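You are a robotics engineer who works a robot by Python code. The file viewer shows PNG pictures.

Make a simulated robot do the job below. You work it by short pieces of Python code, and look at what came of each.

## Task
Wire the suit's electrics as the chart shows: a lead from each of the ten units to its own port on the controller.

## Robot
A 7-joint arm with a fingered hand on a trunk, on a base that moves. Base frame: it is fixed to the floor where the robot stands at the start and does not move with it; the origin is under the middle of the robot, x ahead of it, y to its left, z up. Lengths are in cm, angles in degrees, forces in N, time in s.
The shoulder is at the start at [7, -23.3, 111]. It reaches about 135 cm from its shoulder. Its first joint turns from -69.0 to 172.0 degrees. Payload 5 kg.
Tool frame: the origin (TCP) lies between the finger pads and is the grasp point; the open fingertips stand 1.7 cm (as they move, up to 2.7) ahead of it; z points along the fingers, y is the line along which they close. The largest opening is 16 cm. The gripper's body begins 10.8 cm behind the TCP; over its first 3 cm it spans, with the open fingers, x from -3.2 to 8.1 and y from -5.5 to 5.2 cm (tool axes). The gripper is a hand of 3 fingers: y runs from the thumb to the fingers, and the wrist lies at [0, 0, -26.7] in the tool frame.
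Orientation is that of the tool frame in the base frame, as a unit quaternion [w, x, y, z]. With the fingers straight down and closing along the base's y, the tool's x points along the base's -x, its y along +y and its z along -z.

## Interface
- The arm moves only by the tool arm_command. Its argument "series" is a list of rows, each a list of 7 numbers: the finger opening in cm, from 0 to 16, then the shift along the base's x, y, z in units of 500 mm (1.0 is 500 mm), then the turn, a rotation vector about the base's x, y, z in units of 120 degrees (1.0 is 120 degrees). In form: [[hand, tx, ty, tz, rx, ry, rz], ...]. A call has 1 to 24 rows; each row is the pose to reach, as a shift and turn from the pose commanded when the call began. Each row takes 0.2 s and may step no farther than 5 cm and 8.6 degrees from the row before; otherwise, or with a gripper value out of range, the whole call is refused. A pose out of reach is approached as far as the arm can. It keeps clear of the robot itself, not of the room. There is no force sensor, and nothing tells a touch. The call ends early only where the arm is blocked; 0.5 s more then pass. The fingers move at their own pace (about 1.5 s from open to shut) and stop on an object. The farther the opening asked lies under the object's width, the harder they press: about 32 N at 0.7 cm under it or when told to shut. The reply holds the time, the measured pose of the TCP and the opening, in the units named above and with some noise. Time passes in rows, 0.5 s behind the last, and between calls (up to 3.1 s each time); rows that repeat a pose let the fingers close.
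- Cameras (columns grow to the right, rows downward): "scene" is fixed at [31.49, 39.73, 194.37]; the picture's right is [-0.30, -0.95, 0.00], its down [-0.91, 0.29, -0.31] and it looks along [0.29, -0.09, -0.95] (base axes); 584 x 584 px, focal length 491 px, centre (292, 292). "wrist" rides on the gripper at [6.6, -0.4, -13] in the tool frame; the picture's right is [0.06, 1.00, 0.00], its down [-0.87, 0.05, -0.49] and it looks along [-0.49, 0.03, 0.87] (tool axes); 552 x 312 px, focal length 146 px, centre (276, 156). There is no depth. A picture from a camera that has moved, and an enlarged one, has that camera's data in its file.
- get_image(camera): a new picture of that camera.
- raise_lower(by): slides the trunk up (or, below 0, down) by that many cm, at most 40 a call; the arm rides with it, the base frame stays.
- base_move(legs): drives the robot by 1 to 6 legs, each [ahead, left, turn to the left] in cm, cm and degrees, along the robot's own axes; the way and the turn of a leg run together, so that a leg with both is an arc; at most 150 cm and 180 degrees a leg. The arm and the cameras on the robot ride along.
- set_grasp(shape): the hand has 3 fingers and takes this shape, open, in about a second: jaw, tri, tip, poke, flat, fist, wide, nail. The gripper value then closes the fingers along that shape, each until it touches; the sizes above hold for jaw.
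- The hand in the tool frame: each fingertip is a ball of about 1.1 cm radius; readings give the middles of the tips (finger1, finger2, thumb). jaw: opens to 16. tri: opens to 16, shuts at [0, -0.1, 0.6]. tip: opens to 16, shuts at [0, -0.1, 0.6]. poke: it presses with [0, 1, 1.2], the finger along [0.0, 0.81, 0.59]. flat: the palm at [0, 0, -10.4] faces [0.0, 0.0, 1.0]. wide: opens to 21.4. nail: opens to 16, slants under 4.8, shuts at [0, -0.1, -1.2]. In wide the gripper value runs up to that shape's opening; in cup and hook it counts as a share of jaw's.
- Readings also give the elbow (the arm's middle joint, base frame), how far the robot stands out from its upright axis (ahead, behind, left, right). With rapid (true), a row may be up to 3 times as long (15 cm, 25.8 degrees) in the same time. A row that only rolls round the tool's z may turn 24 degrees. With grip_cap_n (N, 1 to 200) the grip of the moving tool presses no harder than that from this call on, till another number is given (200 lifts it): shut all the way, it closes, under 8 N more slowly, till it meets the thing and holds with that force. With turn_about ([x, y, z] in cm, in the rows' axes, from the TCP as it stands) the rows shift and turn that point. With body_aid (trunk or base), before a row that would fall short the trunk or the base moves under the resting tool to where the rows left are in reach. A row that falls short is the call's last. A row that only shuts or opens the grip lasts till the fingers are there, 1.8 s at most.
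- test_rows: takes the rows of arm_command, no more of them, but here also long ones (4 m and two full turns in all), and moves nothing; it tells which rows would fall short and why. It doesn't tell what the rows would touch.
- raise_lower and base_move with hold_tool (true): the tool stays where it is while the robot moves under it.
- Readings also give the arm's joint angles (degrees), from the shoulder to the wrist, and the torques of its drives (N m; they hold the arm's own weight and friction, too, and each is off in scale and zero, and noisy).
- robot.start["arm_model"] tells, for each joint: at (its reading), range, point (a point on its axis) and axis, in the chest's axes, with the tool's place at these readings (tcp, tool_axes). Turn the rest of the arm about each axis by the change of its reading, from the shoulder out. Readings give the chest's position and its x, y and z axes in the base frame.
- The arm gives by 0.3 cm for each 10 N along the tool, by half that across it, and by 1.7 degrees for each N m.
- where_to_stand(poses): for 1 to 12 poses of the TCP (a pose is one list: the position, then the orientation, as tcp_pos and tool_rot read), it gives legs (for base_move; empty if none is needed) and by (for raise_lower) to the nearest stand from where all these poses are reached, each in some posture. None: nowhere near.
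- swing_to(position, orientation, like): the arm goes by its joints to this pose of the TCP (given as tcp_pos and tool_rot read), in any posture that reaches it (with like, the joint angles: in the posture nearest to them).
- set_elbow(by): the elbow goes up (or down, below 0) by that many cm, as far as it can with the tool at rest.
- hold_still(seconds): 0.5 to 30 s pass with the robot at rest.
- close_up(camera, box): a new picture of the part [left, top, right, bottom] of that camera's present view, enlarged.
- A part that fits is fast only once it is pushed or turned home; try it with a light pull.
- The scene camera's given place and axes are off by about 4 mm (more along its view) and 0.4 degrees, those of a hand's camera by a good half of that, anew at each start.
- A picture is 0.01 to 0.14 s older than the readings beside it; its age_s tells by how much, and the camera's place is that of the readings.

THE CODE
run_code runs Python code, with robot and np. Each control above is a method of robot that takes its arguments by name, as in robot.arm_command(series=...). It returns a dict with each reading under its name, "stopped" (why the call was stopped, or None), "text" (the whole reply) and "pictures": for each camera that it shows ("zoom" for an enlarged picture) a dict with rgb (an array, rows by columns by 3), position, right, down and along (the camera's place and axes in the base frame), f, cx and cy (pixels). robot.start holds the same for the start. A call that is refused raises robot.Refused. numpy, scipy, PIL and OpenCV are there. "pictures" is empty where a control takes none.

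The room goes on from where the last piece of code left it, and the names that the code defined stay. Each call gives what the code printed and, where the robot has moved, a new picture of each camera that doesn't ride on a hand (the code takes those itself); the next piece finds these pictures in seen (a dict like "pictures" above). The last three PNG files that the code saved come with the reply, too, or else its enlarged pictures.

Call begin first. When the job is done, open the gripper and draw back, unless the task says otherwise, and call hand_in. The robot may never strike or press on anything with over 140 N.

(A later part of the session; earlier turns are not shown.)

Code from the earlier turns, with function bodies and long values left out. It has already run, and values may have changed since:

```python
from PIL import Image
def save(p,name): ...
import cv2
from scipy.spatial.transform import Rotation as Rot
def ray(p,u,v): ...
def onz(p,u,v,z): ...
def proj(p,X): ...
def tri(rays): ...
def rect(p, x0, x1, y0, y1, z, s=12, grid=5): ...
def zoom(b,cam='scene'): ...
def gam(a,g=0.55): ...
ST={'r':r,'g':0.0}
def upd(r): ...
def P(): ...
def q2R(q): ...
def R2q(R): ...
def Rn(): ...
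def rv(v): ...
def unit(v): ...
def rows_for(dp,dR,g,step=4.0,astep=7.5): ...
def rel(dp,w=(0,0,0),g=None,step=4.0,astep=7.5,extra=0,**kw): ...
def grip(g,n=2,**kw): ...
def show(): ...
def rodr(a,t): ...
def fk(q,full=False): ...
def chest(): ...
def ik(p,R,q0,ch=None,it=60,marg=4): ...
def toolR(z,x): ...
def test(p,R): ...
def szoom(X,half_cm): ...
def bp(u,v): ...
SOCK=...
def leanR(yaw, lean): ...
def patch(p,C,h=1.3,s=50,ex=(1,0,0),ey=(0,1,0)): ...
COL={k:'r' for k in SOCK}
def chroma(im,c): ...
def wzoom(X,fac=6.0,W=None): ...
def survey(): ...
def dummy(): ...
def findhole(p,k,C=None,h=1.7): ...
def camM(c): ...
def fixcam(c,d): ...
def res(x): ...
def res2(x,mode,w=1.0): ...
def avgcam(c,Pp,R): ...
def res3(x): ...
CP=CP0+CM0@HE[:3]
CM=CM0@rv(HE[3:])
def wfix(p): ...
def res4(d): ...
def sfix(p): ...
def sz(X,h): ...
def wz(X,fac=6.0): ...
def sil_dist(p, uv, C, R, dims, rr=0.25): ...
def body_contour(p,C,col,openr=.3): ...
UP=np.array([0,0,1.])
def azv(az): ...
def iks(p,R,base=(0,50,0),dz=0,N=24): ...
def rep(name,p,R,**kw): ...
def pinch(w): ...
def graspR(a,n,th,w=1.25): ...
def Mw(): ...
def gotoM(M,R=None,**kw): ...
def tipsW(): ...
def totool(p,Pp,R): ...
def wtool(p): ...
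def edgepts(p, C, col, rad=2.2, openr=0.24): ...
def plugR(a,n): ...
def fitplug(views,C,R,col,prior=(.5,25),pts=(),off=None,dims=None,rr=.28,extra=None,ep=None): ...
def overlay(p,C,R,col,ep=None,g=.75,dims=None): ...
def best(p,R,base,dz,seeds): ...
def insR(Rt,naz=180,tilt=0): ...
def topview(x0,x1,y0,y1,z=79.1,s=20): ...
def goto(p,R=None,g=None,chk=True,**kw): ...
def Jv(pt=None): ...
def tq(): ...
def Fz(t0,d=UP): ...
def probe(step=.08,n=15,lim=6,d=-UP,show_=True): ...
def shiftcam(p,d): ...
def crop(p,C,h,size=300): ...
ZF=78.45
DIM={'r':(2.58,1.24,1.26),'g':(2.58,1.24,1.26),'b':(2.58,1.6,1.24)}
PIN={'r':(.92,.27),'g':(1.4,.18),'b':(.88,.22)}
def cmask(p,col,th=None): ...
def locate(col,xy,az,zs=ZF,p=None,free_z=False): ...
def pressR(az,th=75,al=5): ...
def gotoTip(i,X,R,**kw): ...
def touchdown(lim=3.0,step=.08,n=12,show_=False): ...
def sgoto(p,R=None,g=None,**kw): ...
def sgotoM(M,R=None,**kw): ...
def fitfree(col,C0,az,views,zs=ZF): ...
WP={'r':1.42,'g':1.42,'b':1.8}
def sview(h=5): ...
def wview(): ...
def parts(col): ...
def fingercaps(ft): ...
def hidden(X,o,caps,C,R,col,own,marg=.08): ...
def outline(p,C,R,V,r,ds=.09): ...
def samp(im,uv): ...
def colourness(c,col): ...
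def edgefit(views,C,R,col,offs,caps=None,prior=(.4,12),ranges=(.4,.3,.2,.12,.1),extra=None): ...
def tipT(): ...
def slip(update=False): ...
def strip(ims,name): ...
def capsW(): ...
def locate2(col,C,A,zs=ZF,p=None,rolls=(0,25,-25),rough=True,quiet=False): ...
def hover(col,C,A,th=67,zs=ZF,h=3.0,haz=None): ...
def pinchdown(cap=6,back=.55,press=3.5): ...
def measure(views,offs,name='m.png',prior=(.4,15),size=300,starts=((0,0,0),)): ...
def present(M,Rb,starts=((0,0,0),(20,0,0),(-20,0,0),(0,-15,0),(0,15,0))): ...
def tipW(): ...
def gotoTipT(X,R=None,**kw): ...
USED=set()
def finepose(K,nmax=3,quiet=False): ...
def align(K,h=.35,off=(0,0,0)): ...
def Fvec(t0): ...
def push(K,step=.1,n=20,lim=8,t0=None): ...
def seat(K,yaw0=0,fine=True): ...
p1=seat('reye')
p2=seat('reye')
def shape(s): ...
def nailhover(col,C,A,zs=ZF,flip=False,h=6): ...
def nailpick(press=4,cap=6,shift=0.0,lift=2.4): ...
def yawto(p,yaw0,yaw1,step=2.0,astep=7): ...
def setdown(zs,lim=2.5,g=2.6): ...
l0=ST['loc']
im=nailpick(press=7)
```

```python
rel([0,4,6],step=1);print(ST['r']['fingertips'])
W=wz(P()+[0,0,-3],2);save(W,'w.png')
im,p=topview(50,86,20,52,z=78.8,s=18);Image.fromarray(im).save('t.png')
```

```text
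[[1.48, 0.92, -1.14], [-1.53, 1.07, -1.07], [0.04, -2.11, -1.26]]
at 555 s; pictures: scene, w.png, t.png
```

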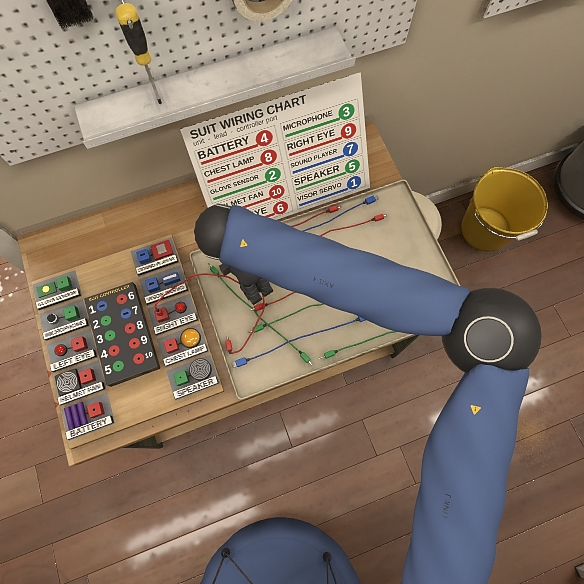

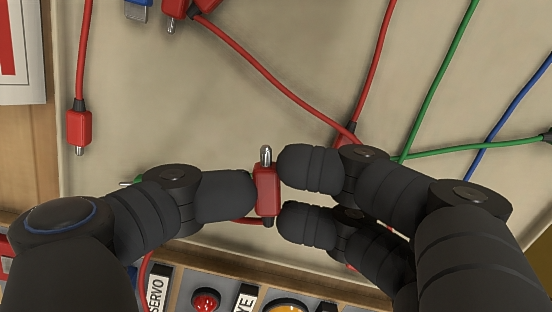

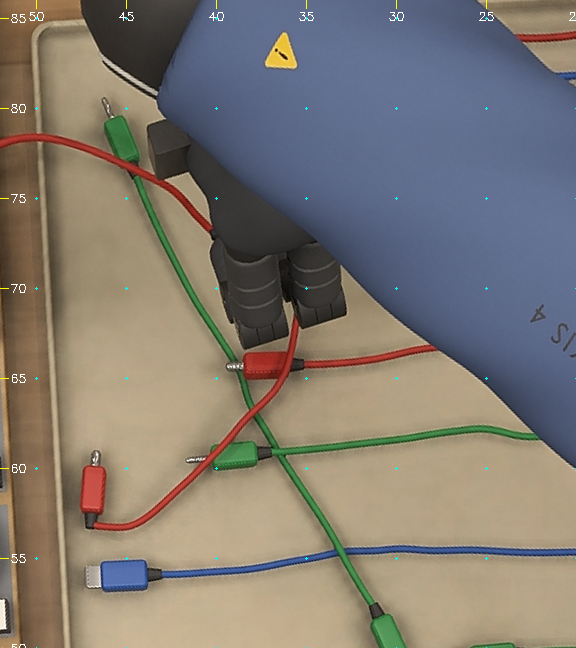

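```python
upd(robot.base_move(legs=[[0,10,0]],hold_tool=True))
yawto([61,45,88],0,-40,step=1.5);yawto([54,57,88],0,-40,step=1.5);yawto([52.3,68.6,86],0,-35,step=1.5);show()
goto([52.3,68.6,82.5],leanR(175,0),step=1);w=wz(P(),2.5)
setdown(79.7);w2=wz(P()+[0,0,-3],2.5);strip([w['rgb'],w2['rgb']],'w.png')
rel([0,0,10]);sgoto([60,20,104],leanR(180,15))
im,p=topview(45,90,10,80,z=80,s=12);Image.fromarray(im).save('t.png')
```

```text
t 564.5 tcp [52.2, 68.7, 85.99] q [-0.002, 0.065, 0.998, -0.001] g 0.4 [[1.48, 0.92, -1.14], [-1.53, 1.07, -1.07], [0.04, -2.11, -1.26]] 
  j [120.5, 19.4, -112.1, 111.7, -69.1, 22.4, 97.8] elb [39.03, 29.0, 134.59] base [-15.16, 68.3, -0.4] trunk [-47.1, 46.9]
down [(79.38, -0.7), (79.22, 3.1)] tips z [80.94 80.87 81.06]
at 578 s; pictures: scene, w.png, t.png
```

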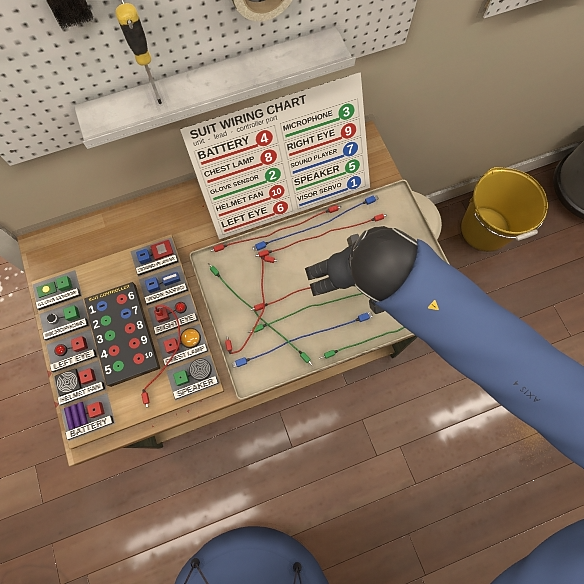

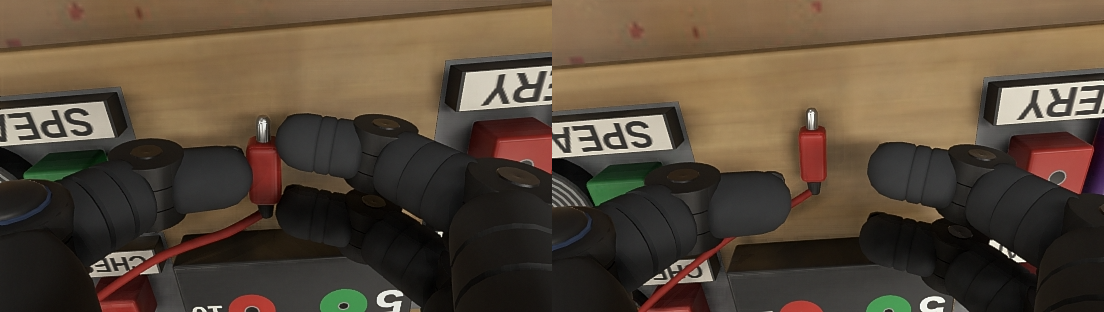

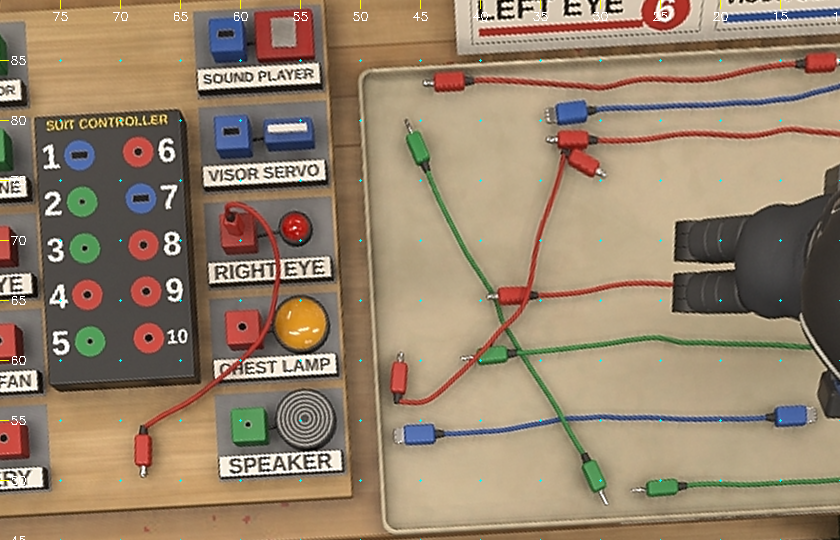

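```python
ZB=79.72
def pushT(path,az=90,g=5,zs=ZF,h=1.17,th=66,step=.5):
    shape('tip');R=graspR(azv(az),UP,th,1.42);x,y=path[0]
    sgoto([x+2,y-1,zs+12],R,g=g);grip(g,2)
    gotoTip(2,[x,y,zs+3],R,step=2.5);gotoTip(2,[x,y,zs+h+.5],R,step=.7)
    e=np.array([x,y,zs+h+.5])-tipsW()[2];rel(e*.6+[0,0,-.5],step=.3)
    for (x0,y0),(x1,y1) in zip(path[:-1],path[1:]):rel([x1-x0,y1-y0,0],step=step)
    print('T',tipsW()[2]);d=unit(np.r_[np.array(path[-2])-path[-1],0]);rel(d*.7);rel([0,0,5],step=1.5)
def away(y=8):
    if Mw()[2]<92:rel([0,0,93-Mw()[2]])
    sgoto([58,y,102],leanR(180,20))
def look(x0=45,x1=90,y0=10,y1=80,z=79,s=12,name='t.png'):
    im,p=topview(x0,x1,y0,y1,z=z,s=s);Image.fromarray(im).save(name)
upd(robot.base_move(legs=[[0,-10,0]]))
pushT([(73.2,31.6),(72.6,39.3)]);away();look(50,88,20,52,s=18)
```

```text
T [72.55 39.12 79.83]
at 598 s; pictures: scene, t.png
```

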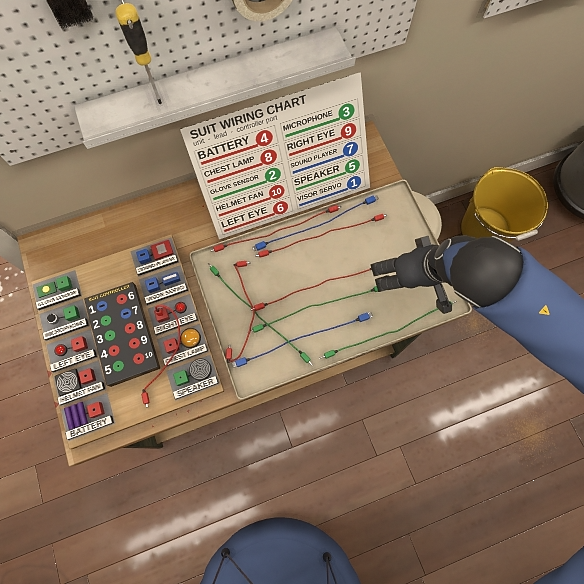

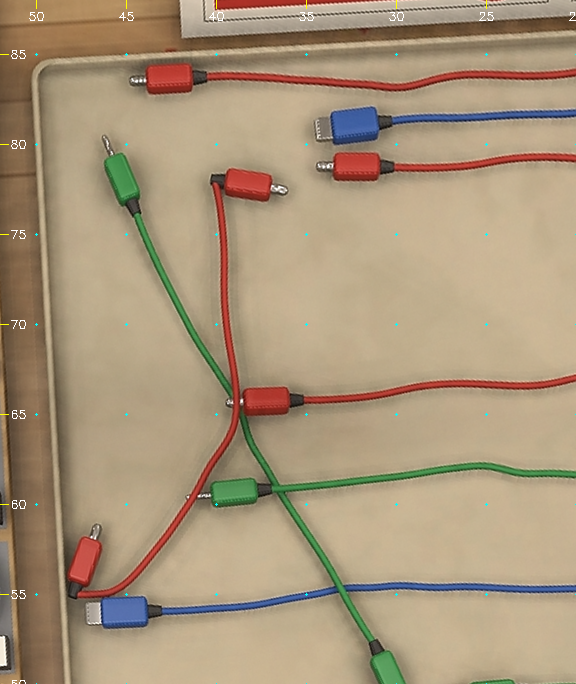

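```python
def turnto(p,yaw,lean=0,step=3.0):
    # to a near-upright pose, turning the way that keeps joint 7 in range (yaw given in 60..330)
    x=Rn()[:,0];y0=np.degrees(np.arctan2(x[1],x[0]))%360
    if y0<20:y0+=360
    n=int(np.ceil(abs(yaw-y0)/90));p0=P()
    for i in range(1,n+1):sgoto(p0+(np.array(p)-p0)*i/n,leanR(y0+(yaw-y0)*i/n,lean),step=step)
    if n==0:sgoto(p,leanR(yaw,lean),step=step)
def nailhover(col,C,A,zs=ZF,flip=False,h=6):
    yaw=(A+(180 if flip else 0))%360
    if yaw<20:yaw+=360
    if P()[2]<zs+9:rel([0,0,zs+11-P()[2]])
    shape('nail');grip(4.5,1)
    turnto([C[0],C[1],zs+h+7],yaw,step=4);goto([C[0],C[1],zs+h])
    w=wz([C[0],C[1],zs+.6],5);C,A=locate2(col,C,A,zs,p=w);ST['wide']=w
    ST['nail']=dict(col=col,C=C,A=A,zs=zs,flip=flip,roll=ST['roll']);return C,A
C,A=nailhover('r',[77.7,38.2],-97,flip=True);l0=ST['loc']
im=nailpick(press=3,shift=.1);strip([l0,im],'m.png');show()
```

```text
plug r [77.76 38.2  79.13] az -98.8 roll -4 err 0.035
nail [(77.62, 0.2), (77.62, 4.3)] tips over floor [0.94 0.95 1.08] width 0.99 0.93
t 616.9 tcp [77.75, 38.08, 80.5] q [0.001, 0.76, 0.65, 0.001] g 0.93 [[1.49, 1.44, -1.18], [-1.46, 1.44, -1.26], [-0.02, -1.79, -1.41]] 
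  j [113.2, 22.7, -124.2, 76.4, -70.7, 25.9, 150.3] elb [41.35, 16.01, 126.99] base [-15.28, 58.41, -0.7] trunk [-47.1, 46.9]
at 617 s; pictures: scene, m.png
```

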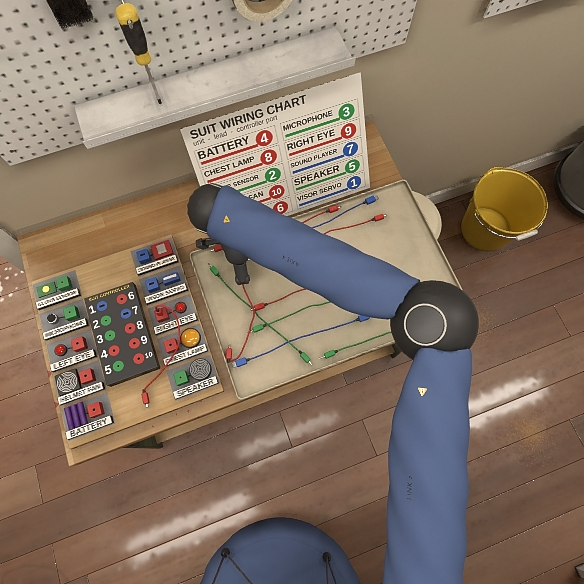

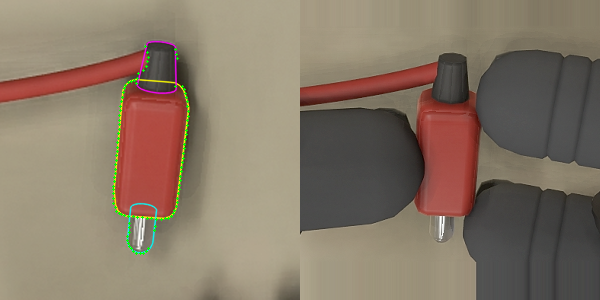

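```python
grip(0,2,grip_cap_n=8)
for p_ in [(76,39,90),(70,41,100),(63,44,107),(62,43,112)]:goto(p_,step=1.5)
upd(robot.hold_still(seconds=2));print(ST['r']['fingertips'])
W=wz(P()+[0,0,-15],2);c=sz([60,44,90],14);strip([W['rgb'][:300],cv2.resize(c['rgb'],(300,300),interpolation=cv2.INTER_AREA)],'m.png')
```

```text
[[1.52, 1.27, -1.18], [-1.46, 1.31, -1.23], [0.05, -1.79, -1.29]]
at 627 s; pictures: scene, m.png
```

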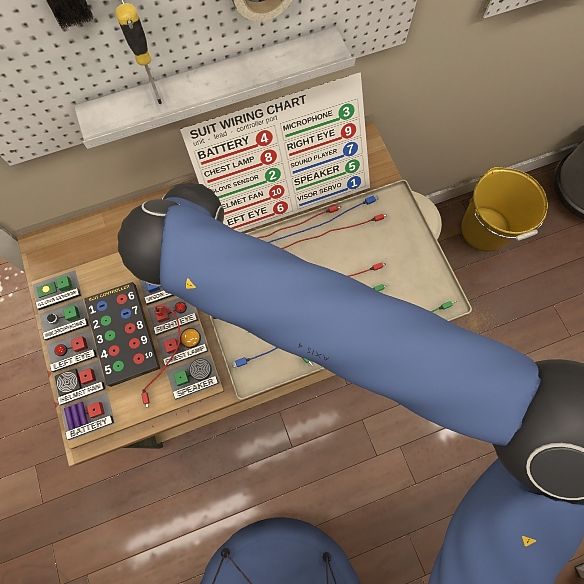

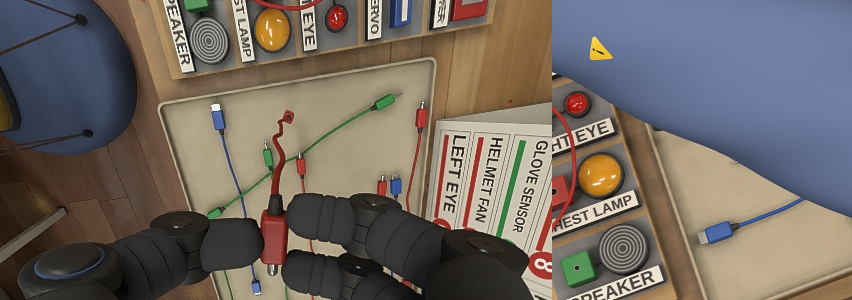

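```python
goto([72,29,112],leanR(95,0),step=1.0);upd(robot.hold_still(seconds=3));W1=wz(P()+[0,0,-22],2.5)
goto([72,28,108.5],step=.5);goto([72,20,104.5],step=1);W2=wz(P()+[0,8,-22],2.5)
upd(robot.base_move(legs=[[0,-22,0]],hold_tool=True))
goto([72,8,95],step=1.2);sgoto([72,-2,86],step=1.2);sgoto([72.3,-6.8,80.5],step=1);W3=wz(P(),2.5);show()
setdown(ZF);strip([W1['rgb'],W2['rgb'],W3['rgb']],'m.png')
rel([0,0,10]);turnto([58,-12,100],180,20);look(45,90,-12,52,s=12)
```

```text
t 655.1 tcp [72.39, -6.86, 80.49] q [0.001, 0.675, 0.737, 0.001] g 0.81 [[1.57, 1.25, -1.28], [-1.46, 1.31, -1.23], [0.08, -1.7, -1.27]] 
  j [119.0, 39.8, -132.5, 81.9, -70.1, 24.3, 122.8] elb [32.27, -20.21, 127.84] base [-15.13, 37.21, -0.5] trunk [-47.1, 46.9]
down [(77.75, 1.7), (77.68, 3.8)] tips z [79.5  79.5  79.52]
at 670 s; pictures: scene, m.png, t.png
```

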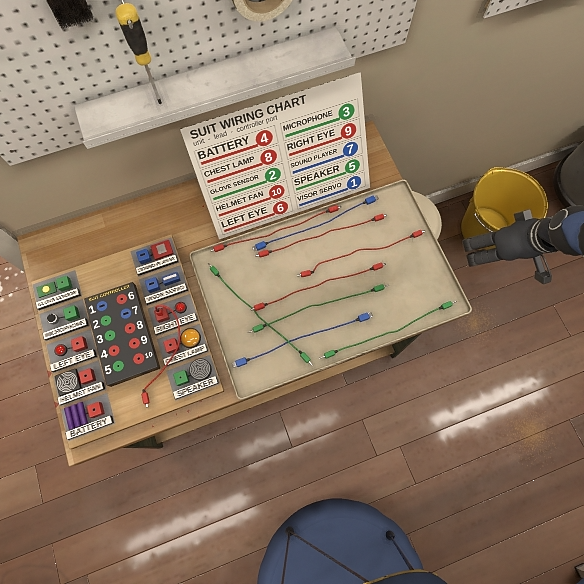

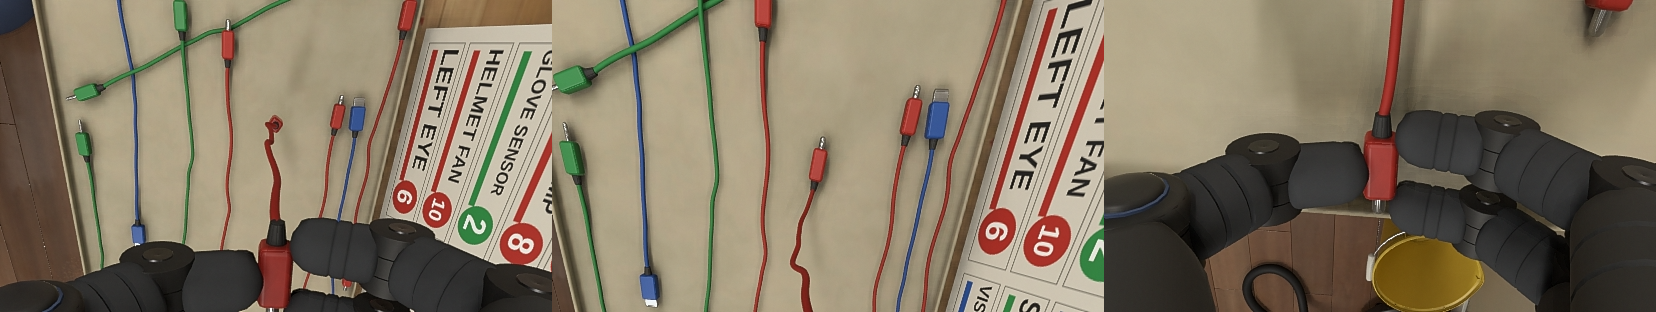

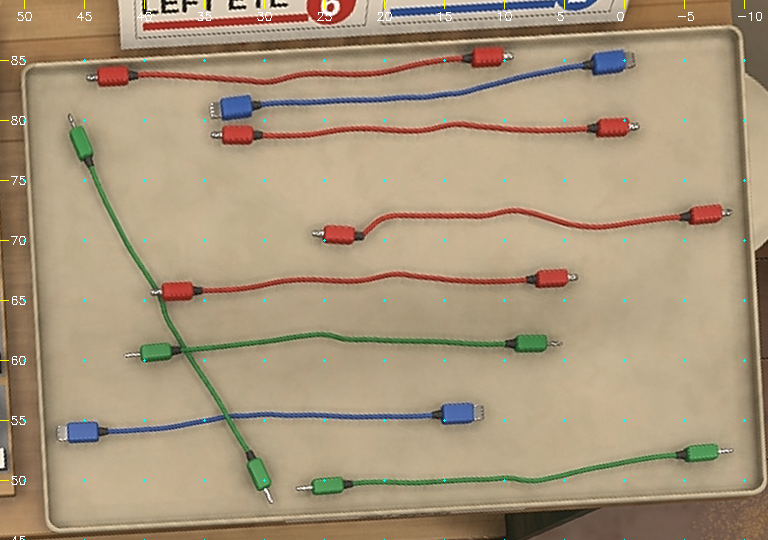

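```python
upd(robot.base_move(legs=[[0,22,0]]))
sgoto([66,30,98],graspR(azv(70),UP,40,1.42),g=6)
pushT([(76.5,47.2),(78,43),(78.6,39.3)],az=25,g=6,th=60,h=1.33);away();look(50,88,20,52,s=16)
```

```text
T [78.48 39.35 79.78]
at 694 s; pictures: scene, t.png
```

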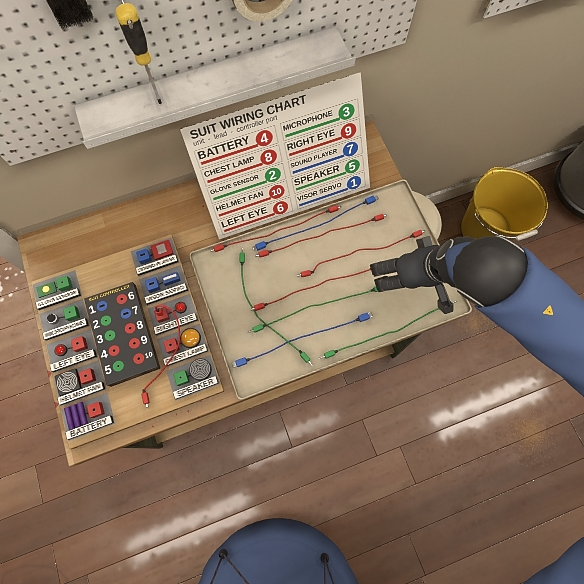

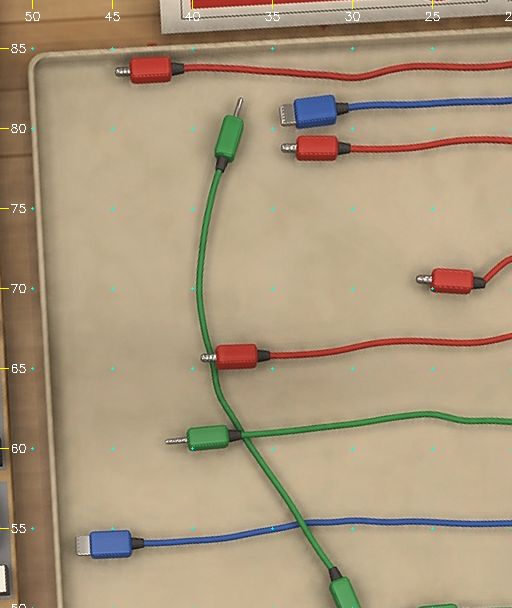

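```python
def basey(y,hold=False):
    d=y-ST['r']['robot x, y, heading'][1];dx=-15-ST['r']['robot x, y, heading'][0];dh=-ST['r']['robot x, y, heading'][2]
    if abs(d)>2:
        if hold:upd(robot.base_move(legs=[[float(dx),float(d),float(dh)]],hold_tool=True))
        else:upd(robot.base_move(legs=[[float(dx),float(d),float(dh)]]))
def gridpic(p,z,x0,x1,y0,y1,s=14): return rect(p,x0,x1,y0,y1,z,s)
basey(40)
C,A=nailhover('r',[72.3,-6.8],-87,flip=True);l0=ST['loc']
im=nailpick(press=3);grip(0,2,grip_cap_n=8);strip([l0,im],'m.png')
for p_ in [(72,-2,90),(72,8,102),(72,17,111)]:goto(p_,step=1.5)
basey(62,True)
turnto([74,32,112],185,step=1.2);turnto([75.5,45,111],270,step=1.2);upd(robot.hold_still(seconds=4));show()
W=wz([75.5,42,80],2.2);Image.fromarray(gridpic(W,80.5,62,88,30,56)).save('t.png')
```

```text
plug r [72.18 -6.76 79.1 ] az -84.4 roll 1 err 0.024
nail [(77.8, 1.6), (77.7, 4.9)] tips over floor [0.95 1.02 1.16] width 1.09 0.99
t 738.0 tcp [75.58, 45.11, 110.83] q [0.002, -0.706, 0.708, 0.001] g 0.82 [[1.49, 1.4, -1.2], [-1.53, 1.36, -1.15], [-0.02, -1.74, -1.31]] 
  j [139.6, 9.0, -146.4, 71.4, -64.7, 59.6, -39.1] elb [30.48, 32.03, 148.51] base [-14.87, 61.82, 0.1] trunk [-47.1, 46.9]
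at 738 s; pictures: scene, m.png, t.png
```

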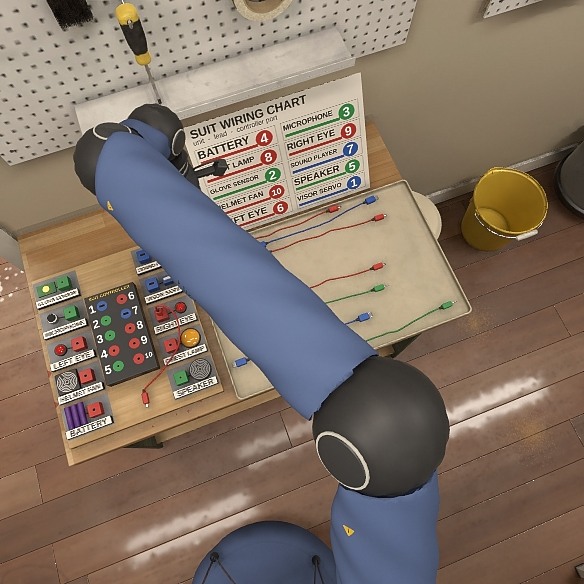

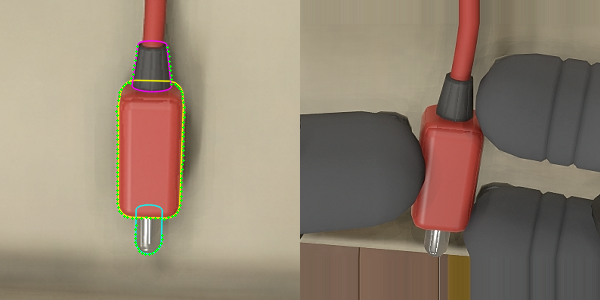

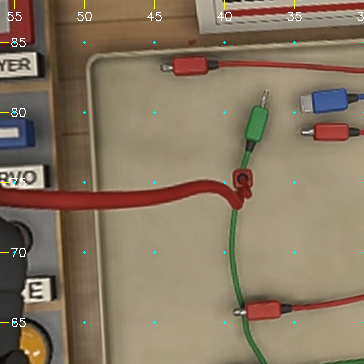

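```python
ZC=82.52
goto([75.6,48.3,111],step=.5);upd(robot.hold_still(seconds=2))
goto([75.6,48.8,108],step=.5);goto([75.6,53,104],step=.8);goto([75.8,62,97],step=1.2);goto([76,70.3,88],step=1.2);goto([76,70.3,85],step=1)
W=wz([75.5,55,80],1.5);setdown(ZC);w=wz([76,70,83],3)
strip([W['rgb'],w['rgb']],'m.png');C,A=locate2('r',[76,70.3],90,zs=ZC,p=w)
```

```text
down [(81.71, 1.9), (81.61, 3.2)] tips z [83.39 83.4  83.5 ]
plug r [76.21 70.35 83.23] az 84.4 roll -7 err 0.031
at 763 s; pictures: scene, m.png
```

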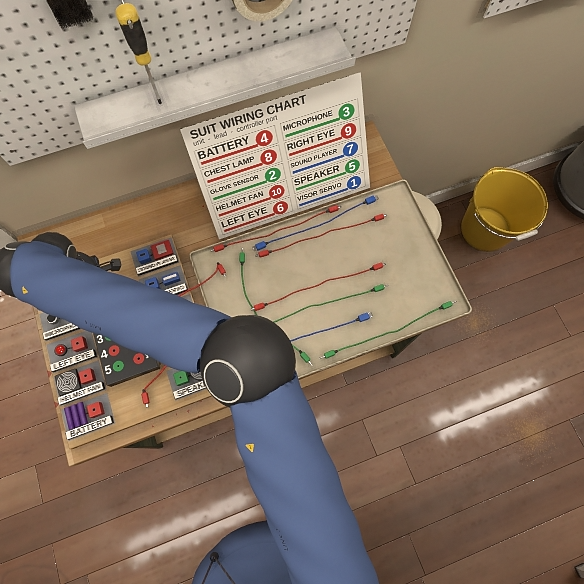

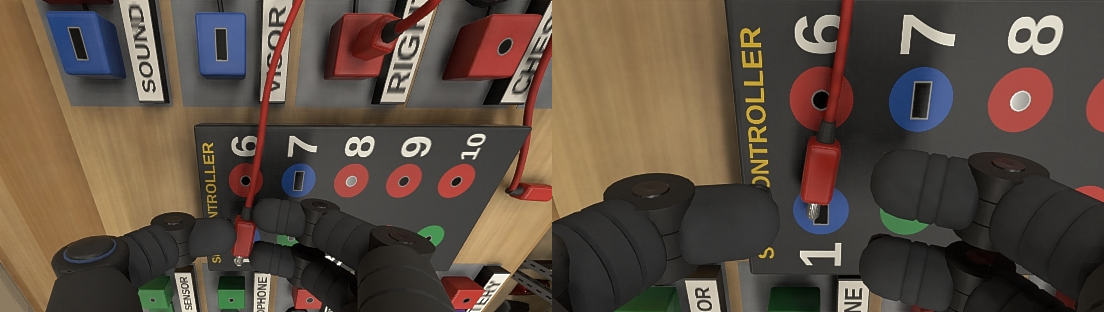

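```python
def topinch(C,haz,zs):
    # from an upright pose to the tilted pinch pose, high over the plug
    if P()[2]<zs+11:rel([0,0,zs+13-P()[2]])
    shape('tip');grip(6,1)
    turnto([C[0]-2,C[1]-4,zs+15],max(haz+60,140),step=4)
    sgotoM([C[0],C[1]-1,zs+12],graspR(azv(haz),UP,67,1.42))
topinch(C,85,ZC);C,A=hover('r',C,A,zs=ZC,h=3);show()
c=sz([74,62,85],14);strip([ST['loc'],cv2.resize(c['rgb'],(300,300),interpolation=cv2.INTER_AREA),robot.get_image(camera='wrist')['pictures']['wrist']['rgb'][:300]],'m.png')
```

```text
plug r [76.19 70.29 83.2 ] az 84.5 roll 3 err 0.033
t 778.9 tcp [75.72, 69.53, 87.92] q [-0.255, 0.491, 0.674, 0.49] g 6.05 [[1.49, 3.95, 0.54], [-1.5, 4.18, 0.7], [0.01, -4.18, 0.46]] 
  j [85.6, 38.0, -87.5, 91.4, -27.1, 24.1, 138.0] elb [38.77, 7.03, 103.55] base [-14.87, 61.82, 0.1] trunk [-45.9, 48.1]
at 779 s; pictures: scene, m.png
```

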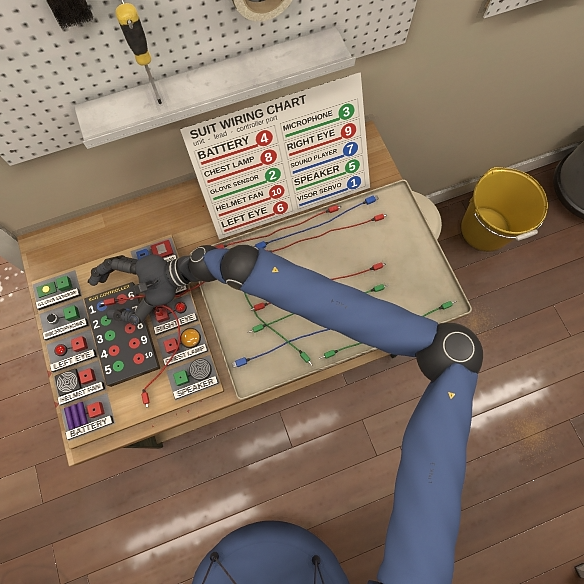

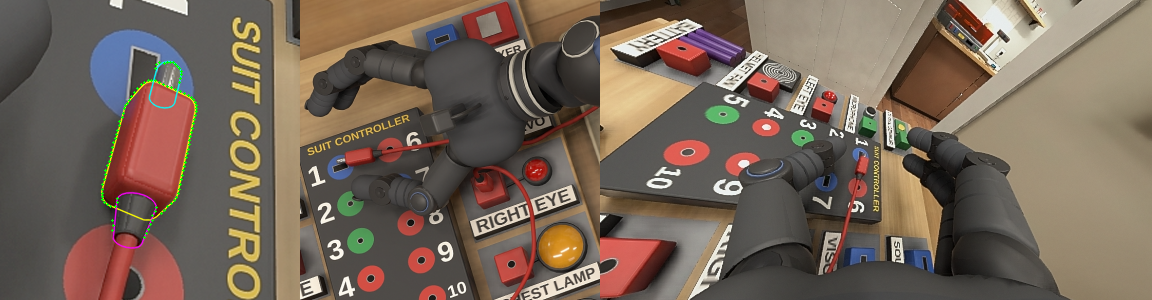

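```python
def firm(cap=22):
    rel([0,0,1.5],step=.5);grip(0,3,grip_cap_n=13);grip(0,3,grip_cap_n=cap);print('held',ST['r']['fingertips'])
C,A=hover('r',C,A,zs=ZC,h=3,haz=95)
pinchdown(back=.6);pre=gam(crop(ST['pre'],ST['pick']['C'],3.2,300)['rgb'],.75);firm()
rel([0,-2,6],step=1.5)
R0_=graspR(azv(90),UP,67,1.42)
pics=present([75,47,92],R0_);strip([pre]+pics,'m.png')
```

```text
plug r [76.22 70.41 83.21] az 84.7 roll 4 err 0.035
corr [ 0.02 -0.12] floor [(83.59, 2.8), (83.57, 3.6)] M [76.16 69.81 83.62] now [76.1  69.65 83.46] tips z [83.55 83.7 ] [[1.51, 0.79, 0.41], [-1.49, 1.63, 0.57], [0.09, -1.34, 0.42]]
held [[1.54, 0.43, 0.38], [-1.49, 1.63, 0.57], [-0.04, -1.12, 0.37]]
tip [-0.25  0.68  3.48] moved [-0.2   0.55  0.09] axis [0.3  0.21 0.93] turn [ 3.  2. -6.] offs [ 0.03 -0.01 -0.05  0.02  0.    0.  ] sd [0.04 0.02 0.04 5.66 0.69 0.34] 
 in plug frame (a,b,n): G [-0.22  1.06  2.36] F [-0.56 -1.47  0.3 ] T [-0.84  1.67  0.34]
at 799 s; pictures: scene, m.png
```

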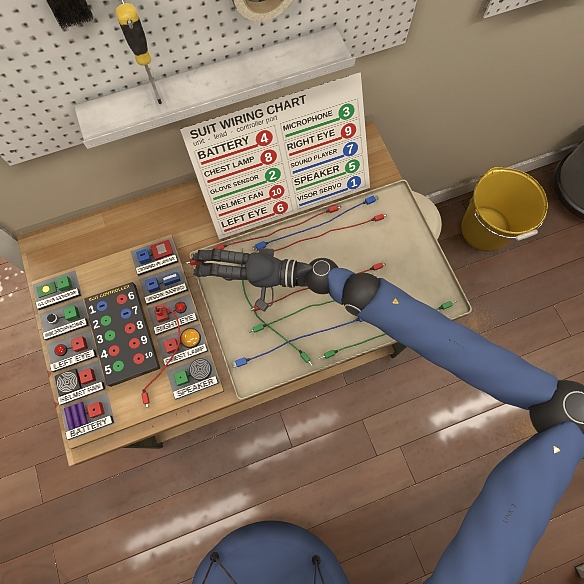

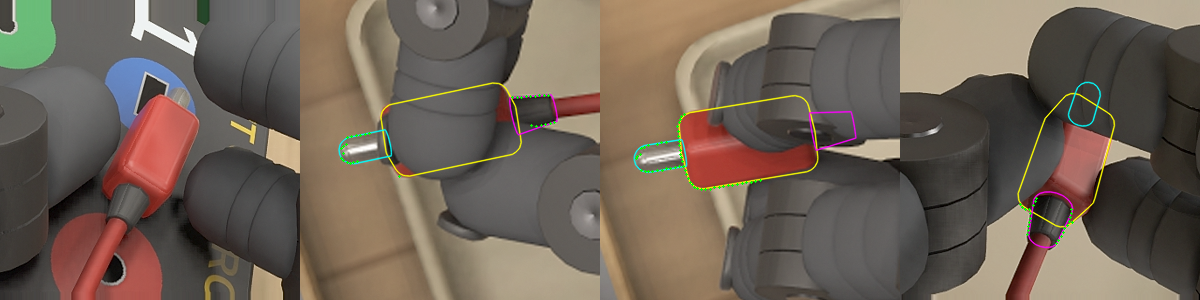

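```python
def relpos(q=None):
    col=ST['col']
    if q is None:q=crop(wview(),ST['Ct']+.2*ST['Rt'][:,0],3.0,300)
    ts=np.arange(0,-2.6,-.01);X=ST['Ct']+ts[:,None,None]*ST['Rt'][:,0]+np.array([-.1,0,.1])[None,:,None]*ST['Rt'][:,1]
    f=colourness(samp(q['rgb'].astype(np.float32),proj(q,X)),col).mean(1);on=f>.45
    i=np.nonzero(on[:-1]&~on[1:]&np.array([(~on[k+1:k+25]).all() for k in range(len(on)-1)]))[0]
    i=[k for k in i if ts[k]<-.7]
    return (ts[i[0]] if len(i) else np.nan),q
def approach(K,naz=180,via=None,hi=3.0):
    Ri=insR(ST['Rt'],naz)
    X=SOCK[K]+[0,0,hi+3]
    if via is not None: gotoTipT(via,Ri,step=2,astep=6)
    t=test(X-Ri@tipT(),Ri)
    if 'every row' not in t: raise RuntimeError(t[:300])
    gotoTipT(X,Ri,step=2,astep=6);gotoTipT(SOCK[K]+[0,0,1.2],Ri,step=1.5)
    col=ST['col'];q=crop(wview(),ST['Ct']+.2*ST['Rt'][:,0],3.0,300);ft=np.array(ST['r']['fingertips']);Mm=ft[1:].mean(0);lm=ST['Rt'].T@(Mm-ST['Ct'])
    ex=lambda C,R:(R.T@(Mm-C)-lm)/.05
    C,R,x,pics,sd=edgefit([q],ST['Ct'],ST['Rt'],col,[.01],[fingercaps(ft)],(.3,5),ranges=(.3,.2,.1),extra=ex)
    t0=tipT();old=overlay(q,ST['Ct'],ST['Rt'],col);ST['upd']=(C,R);d=C+R[:,0]*(DIM[col][0]/2+PIN[col][0])-t0
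    print('in-hand change',x[:6],'tip',d@ST['Rt'])
    if np.linalg.norm(d)>.08:
        ST['Ct'],ST['Rt']=C,R;gotoTipT(SOCK[K]+[0,0,1.0],insR(R,naz))
    return [old,pics[0]]
def insert(K,off=(0,0,0),fmax=15,go=True):
    align(K,off=off);r0,q0=relpos();pl=PIN[ST['col']][0];rel([0,0,-.1]);t0=tq();ST['t0']=t0;ST['r0']=r0;log=[];state='?'
    for i in range(30):
        rel([0,0,-.11]);f=Fvec(t0);d=SOCK[K][2]-tipW()[2];log.append('%.2f:%.0f'%(d,f[2]))
        if d>.25 and (i%2==0 or f[2]>9):
            r1,q=relpos();sl=r0-r1;log.append('(s%.2f)'%sl)
            if sl>.45 and d-sl<pl-.25: state='slipping';break
        if f[2]>fmax: state='home' if d>pl-.15 else 'stuck';break
        if d>pl+.75: state='deep';break
    print(' '.join(log),'|',state,'F',f.round(1),ST['r']['fingertips'])
    r1,q=relpos();ST['ins']=overlay(q,ST['Ct'],ST['Rt'],ST['col']);return state
def release(K,g=1.7):
    rel([0,0,.3]);g=g+(.4 if COL[K]=='b' else 0);grip(g,3);USED.add(K)
    n=Rn()@ST['Rt'][:,2];n[2]=0;n=unit(n)
    p=seat(K,yaw0=np.degrees(np.arctan2(n[1],n[0]))-180)
    rel(n*.5+UP*1.5,step=.7);rel(n*2+UP*3,step=1);rel(n*2+UP*5,g=4,step=2)
    return p
a_=approach('6');st=insert('6');ims=a_+[ST['ins']]
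if st=='home':ims.append(release('6'))
strip(ims,'m.png')
```

```text
in-hand change [ 0.02  0.02  0.    0.77 -2.24 -1.37] tip [ 0.01 -0.06  0.12]
 fine ['7', '2', '8', 'visor', '3', '9', '4'] [-0.07  0.03  0.01] cost 1.0
 err [-0.19  0.12 -0.77]
 fine ['7', '8', 'visor', '3', '9', '4'] [-0.   -0.07  0.06] cost 1.4
 err [ 0.02 -0.04 -0.04]
-0.17:-0 0.07:0 0.07:0 0.05:0 0.29:2 (s0.05) 0.34:2 0.50:4 (s0.10) 0.46:3 0.52:7 (s0.12) 0.57:7 0.63:9 (s0.13) 0.80:11 (s0.15) 0.80:11 (s0.16) 1.10:7 1.13:7 (s0.14) 1.15:8 1.17:12 (s0.16) 1.17:14 (s0.17) 1.19:15 (s0.17) 1.22:15 (s0.20) | home F [-2.5  1.  15.1] [[1.44, 0.03, 0.35], [-1.48, 1.52, 0.55], [-0.03, -0.97, 0.42]]
seat 6 gap -0.05 +- 0.03 xy [ 0. -0.] tilt [-0.   0.1]
at 822 s; pictures: scene, m.png
```

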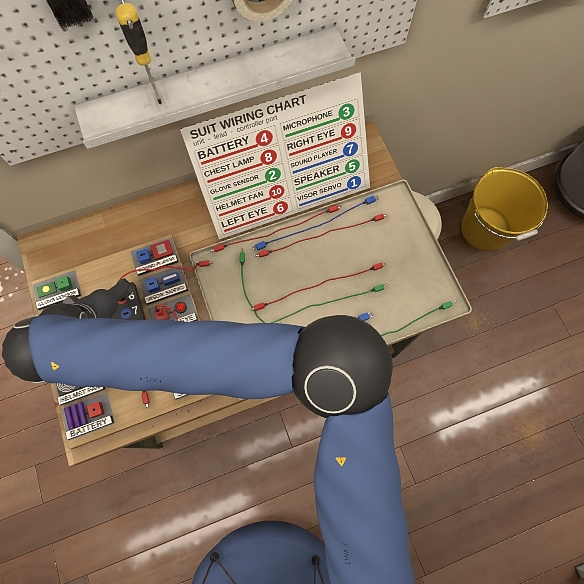

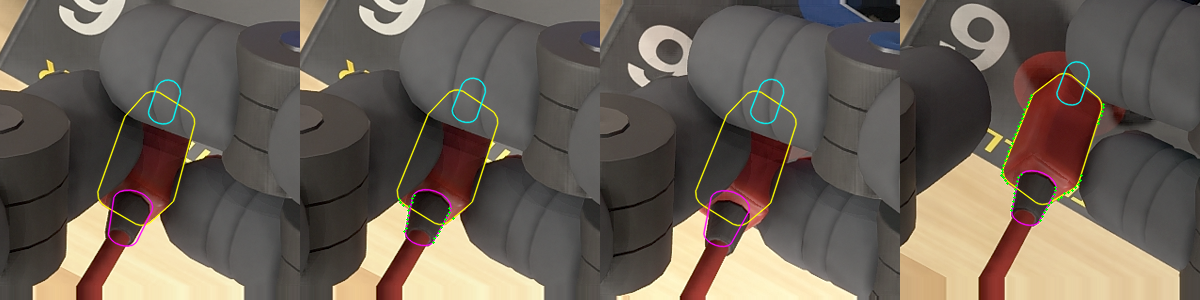

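```python
away(15);look(55,90,32,84,z=79.1,s=16)
```

```text
at 826 s; pictures: scene, t.png
```

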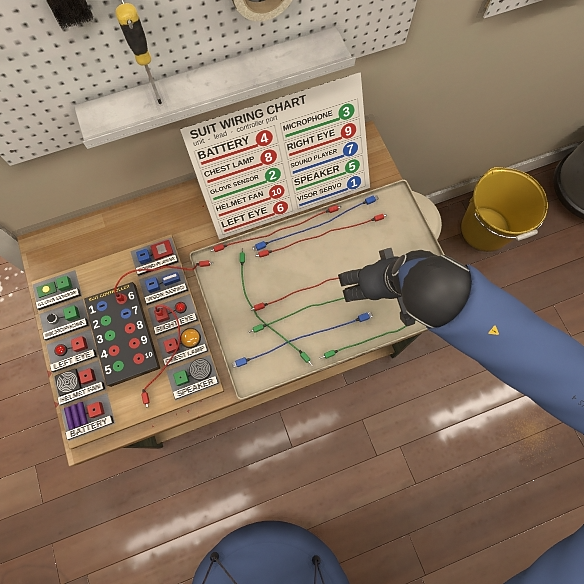

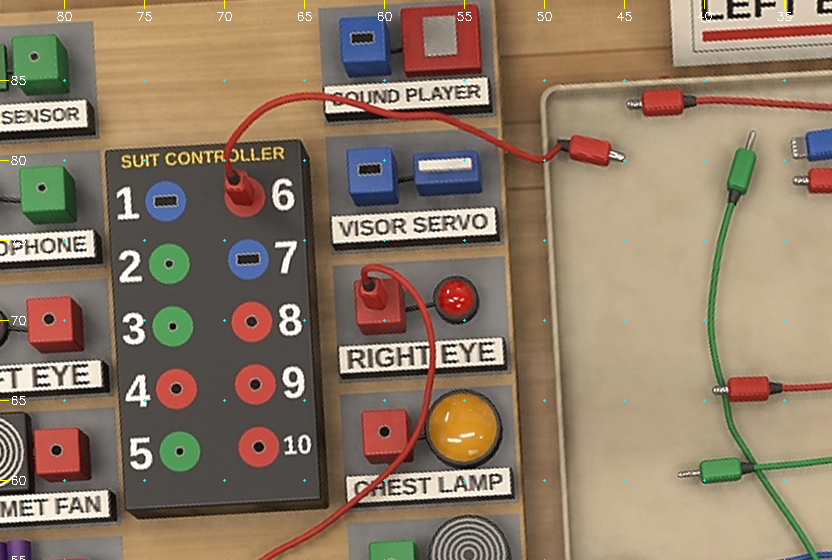

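```python
def tiphover(col,C,A,zs=ZF,flip=False,h=8):
    yaw=(A+(180 if flip else 0))%360
    if yaw<20:yaw+=360
    if P()[2]<zs+11:rel([0,0,zs+13-P()[2]])
    shape('tip');grip(4.5,1)
    turnto([C[0],C[1],zs+h+6],yaw,step=4);goto([C[0],C[1],zs+h])
    w=wz([C[0],C[1],zs+.6],5);C,A=locate2(col,C,A,zs,p=w);ST['wide']=w
    ST['nail']=dict(col=col,C=C,A=A,zs=zs,flip=flip,roll=ST['roll']);return C,A
def tippick(press=2.5,cap=5,shift=0.0,lift=.3):
    k=ST['nail'];col=k['col'];C=k['C']+shift*azv(k['A']);zs=k['zs'];R=leanR(k['A']+(180 if k['flip'] else 0),0)
    ro=np.radians(abs(k['roll']));wd=DIM[col][1]*np.cos(ro)+DIM[col][2]*np.sin(ro)
    goto([C[0],C[1],zs+4.2],R,g=wd+.7,step=2);e=np.array([C[0],C[1],zs+4.2])-P();rel(e*.6+[0,0,-1.7],step=.6)
    o=probe(.1,14,press,show_=False);z0=tipsW()[:,2]-zs
    grip(0,4,grip_cap_n=cap);g0=ST['r']['grip_width']
    rel([0,0,lift],step=.5);print('tip',o[-2:],'tips over floor',z0,'width',g0,ST['r']['grip_width'])
    return held()
def held():
    X=P()+Rn()[:,2]*(1.2 if ST['r']['shape']=='tip' else -.6);return gam(crop(wz(X,6),X,3.2,300)['rgb'],.75)
C,A=tiphover('r',[80.5,47.1],-105);l0=ST['loc']
i1=tippick(shift=.1);yawto(P()+[-5,-2,0],0,10,step=.6);i2=held();rel([0,0,2],step=.5);upd(robot.hold_still(seconds=4));i3=held();print(ST['r']['fingertips'])
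strip([l0,i1,i2,i3],'m.png')
```

```text
plug r [80.61 47.02 79.09] az -102.0 roll 0 err 0.025
tip [(79.76, 1.3), (79.71, 2.8)] tips over floor [1.3  1.33 1.37] width 0.59 0.59
[[1.5, 1.36, 0.72], [-1.5, 1.36, 0.59], [-0.04, -1.59, 0.52]]
at 845 s; pictures: scene, m.png
```

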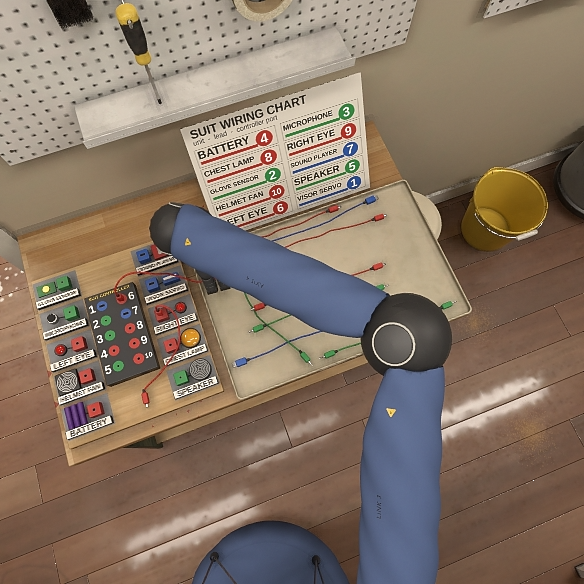

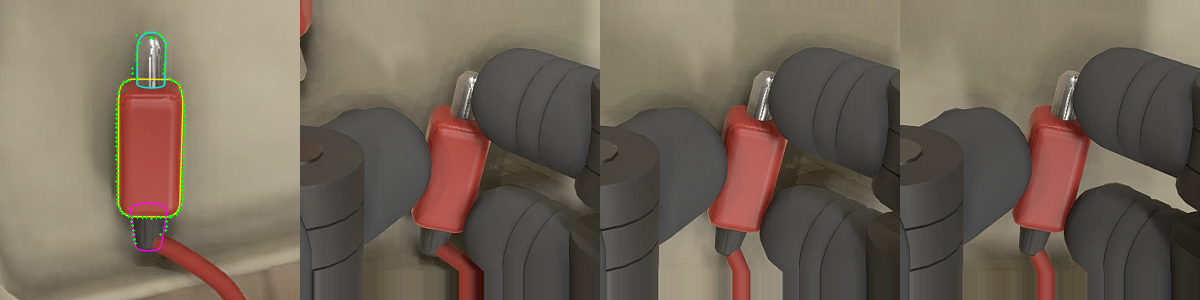

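```python
def tipdown(zs,g=2.4):
    rel([0,0,zs+2.6-P()[2]],step=.8);o=probe(.1,14,2.0,show_=False);rel([0,0,.1]);grip(g,3);rel([0,0,4],step=1.5)
rel([0,-.5,0]);X=P();tipdown(ZF)
C,A=nailhover('r',X[:2],-95);l0=ST['loc'];im=nailpick(press=3);grip(0,2,grip_cap_n=8);strip([l0,im],'m.png');show()
```

```text
plug r [75.48 44.73 79.09] az -102.9 roll 1 err 0.034
nail [(77.85, 2.8), (77.83, 5.9)] tips over floor [1.14 1.17 1.22] width 1.01 0.91
t 869.8 tcp [75.44, 44.9, 80.45] q [0.0, -0.623, 0.783, -0.002] g 0.91 [[1.48, 1.49, -1.22], [-1.46, 1.39, -1.2], [-0.02, -1.66, -1.24]] 
  j [116.1, 22.1, -124.7, 81.0, -69.8, 26.8, -20.7] elb [40.73, 20.0, 127.36] base [-14.87, 61.82, 0.1] trunk [-44.8, 49.2]
at 870 s; pictures: scene, m.png
```

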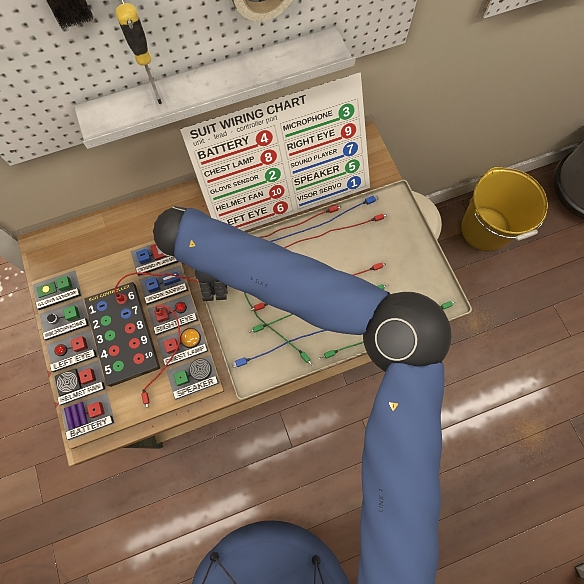

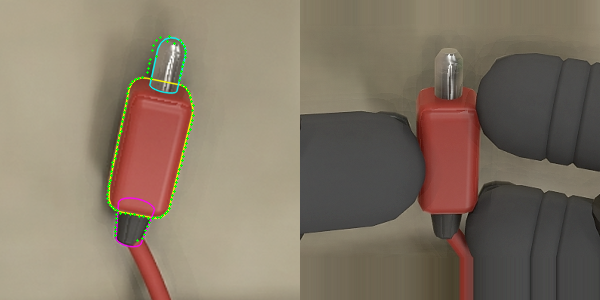

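```python
turnto([74,48,90],255,step=1.5);basey(78,True)
turnto([66,54,96],225,step=1.5);turnto([59,64,95],175,step=1.5);turnto([62,71,90],120,step=1.5);turnto([64,71,86],84,step=1.2);show()
W=wz([66,66,83],1.6);setdown(ZC);w=wz([64,70,83],2.5)
strip([W['rgb'],w['rgb']],'m.png');C,A=locate2('r',[64,71],84,zs=ZC,p=w)
```

```text
t 883.4 tcp [63.88, 70.87, 85.89] q [0.002, 0.743, 0.669, 0.001] g 0.73 [[1.48, 1.49, -1.22], [-1.46, 1.39, -1.2], [-0.02, -1.51, -1.26]] 
  j [120.3, 21.7, -116.4, 97.2, -72.5, 25.4, 168.6] elb [38.67, 36.68, 131.22] base [-15.24, 77.97, -0.6] trunk [-45.0, 49.0]
down [(81.67, -0.2), (81.66, 4.2)] tips z [83.43 83.48 83.49]
plug r [63.77 71.05 83.26] az 107.8 roll -10 err 0.055
at 895 s; pictures: scene, m.png
```

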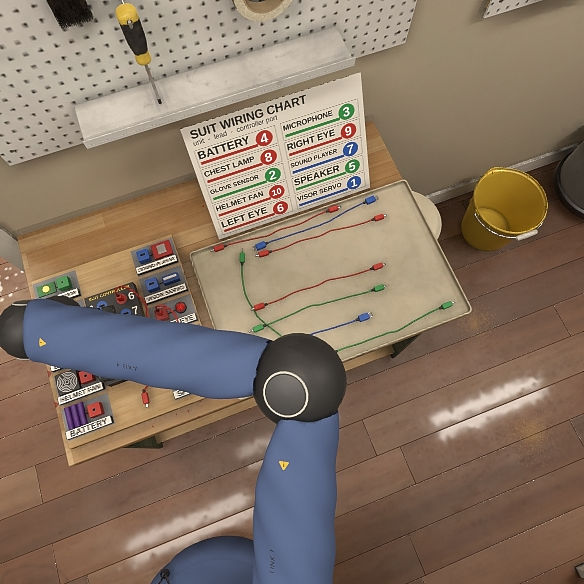

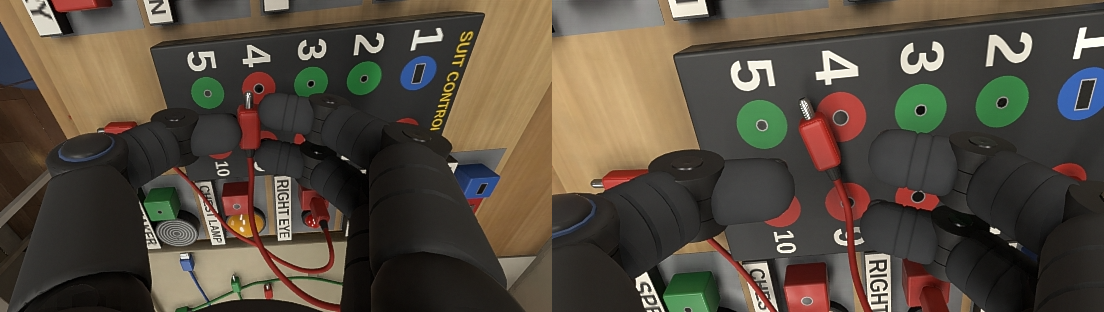

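```python
def bypts(p,tip,rear,col,zs):
    t=onz(p,*tip,zs+.65);r_=onz(p,*rear,zs+.65);a=unit(t-r_);L=DIM[col][0]/2
    C=((t-a*(L+PIN[col][0]))+(r_+a*(L+.8)))/2;A=np.degrees(np.arctan2(a[1],a[0]));print(C,A,np.linalg.norm(t-r_));return C,A
def hover(col,C,A,th=67,zs=ZF,h=3.0,haz=None,rough=True):
    a=azv(A if haz is None else haz);R=graspR(a,UP,th,WP[col]);M=np.array([C[0],C[1],zs+1.1])-.6*a
    if np.linalg.norm(Mw()-M)>13 or np.degrees(Rot.from_matrix(R@Rn().T).magnitude())>35:
        if Mw()[2]<zs+9: rel([0,0,zs+11-Mw()[2]])
        sgotoM(M+[0,0,10],R,g=6)
    sgotoM(M+[0,0,h+1.5],R,g=5);gotoM(M+[0,0,h+.5],R)
    w=wz(C,5);C2,A2=locate2(col,C,A,zs,p=w,rough=rough);ST['wide']=w
    ST['pick']=dict(col=col,C=C2,A=A2,th=th,zs=zs,haz=haz,roll=ST['roll']);return C2,A2
def sc300(X,h): return cv2.resize(sz(X,h)['rgb'],(300,300),interpolation=cv2.INTER_AREA)
C,A=bypts(w,(250,99),(285,183),'r',ZC)
rel([0,0,9]);basey(62);topinch(C,98,ZC);C,A=hover('r',C,A,zs=ZC,haz=98,rough=False)
strip([ST['loc'],ST['wide']['rgb'][:300],sc300([68,62,85],14)],'m.png')
```

```text
[63.78 70.85 83.17] 108.28650505621466 4.5584103069571364
plug r [63.79 70.97 83.2 ] az 108.8 roll 4 err 0.052
at 909 s; pictures: scene, m.png
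```

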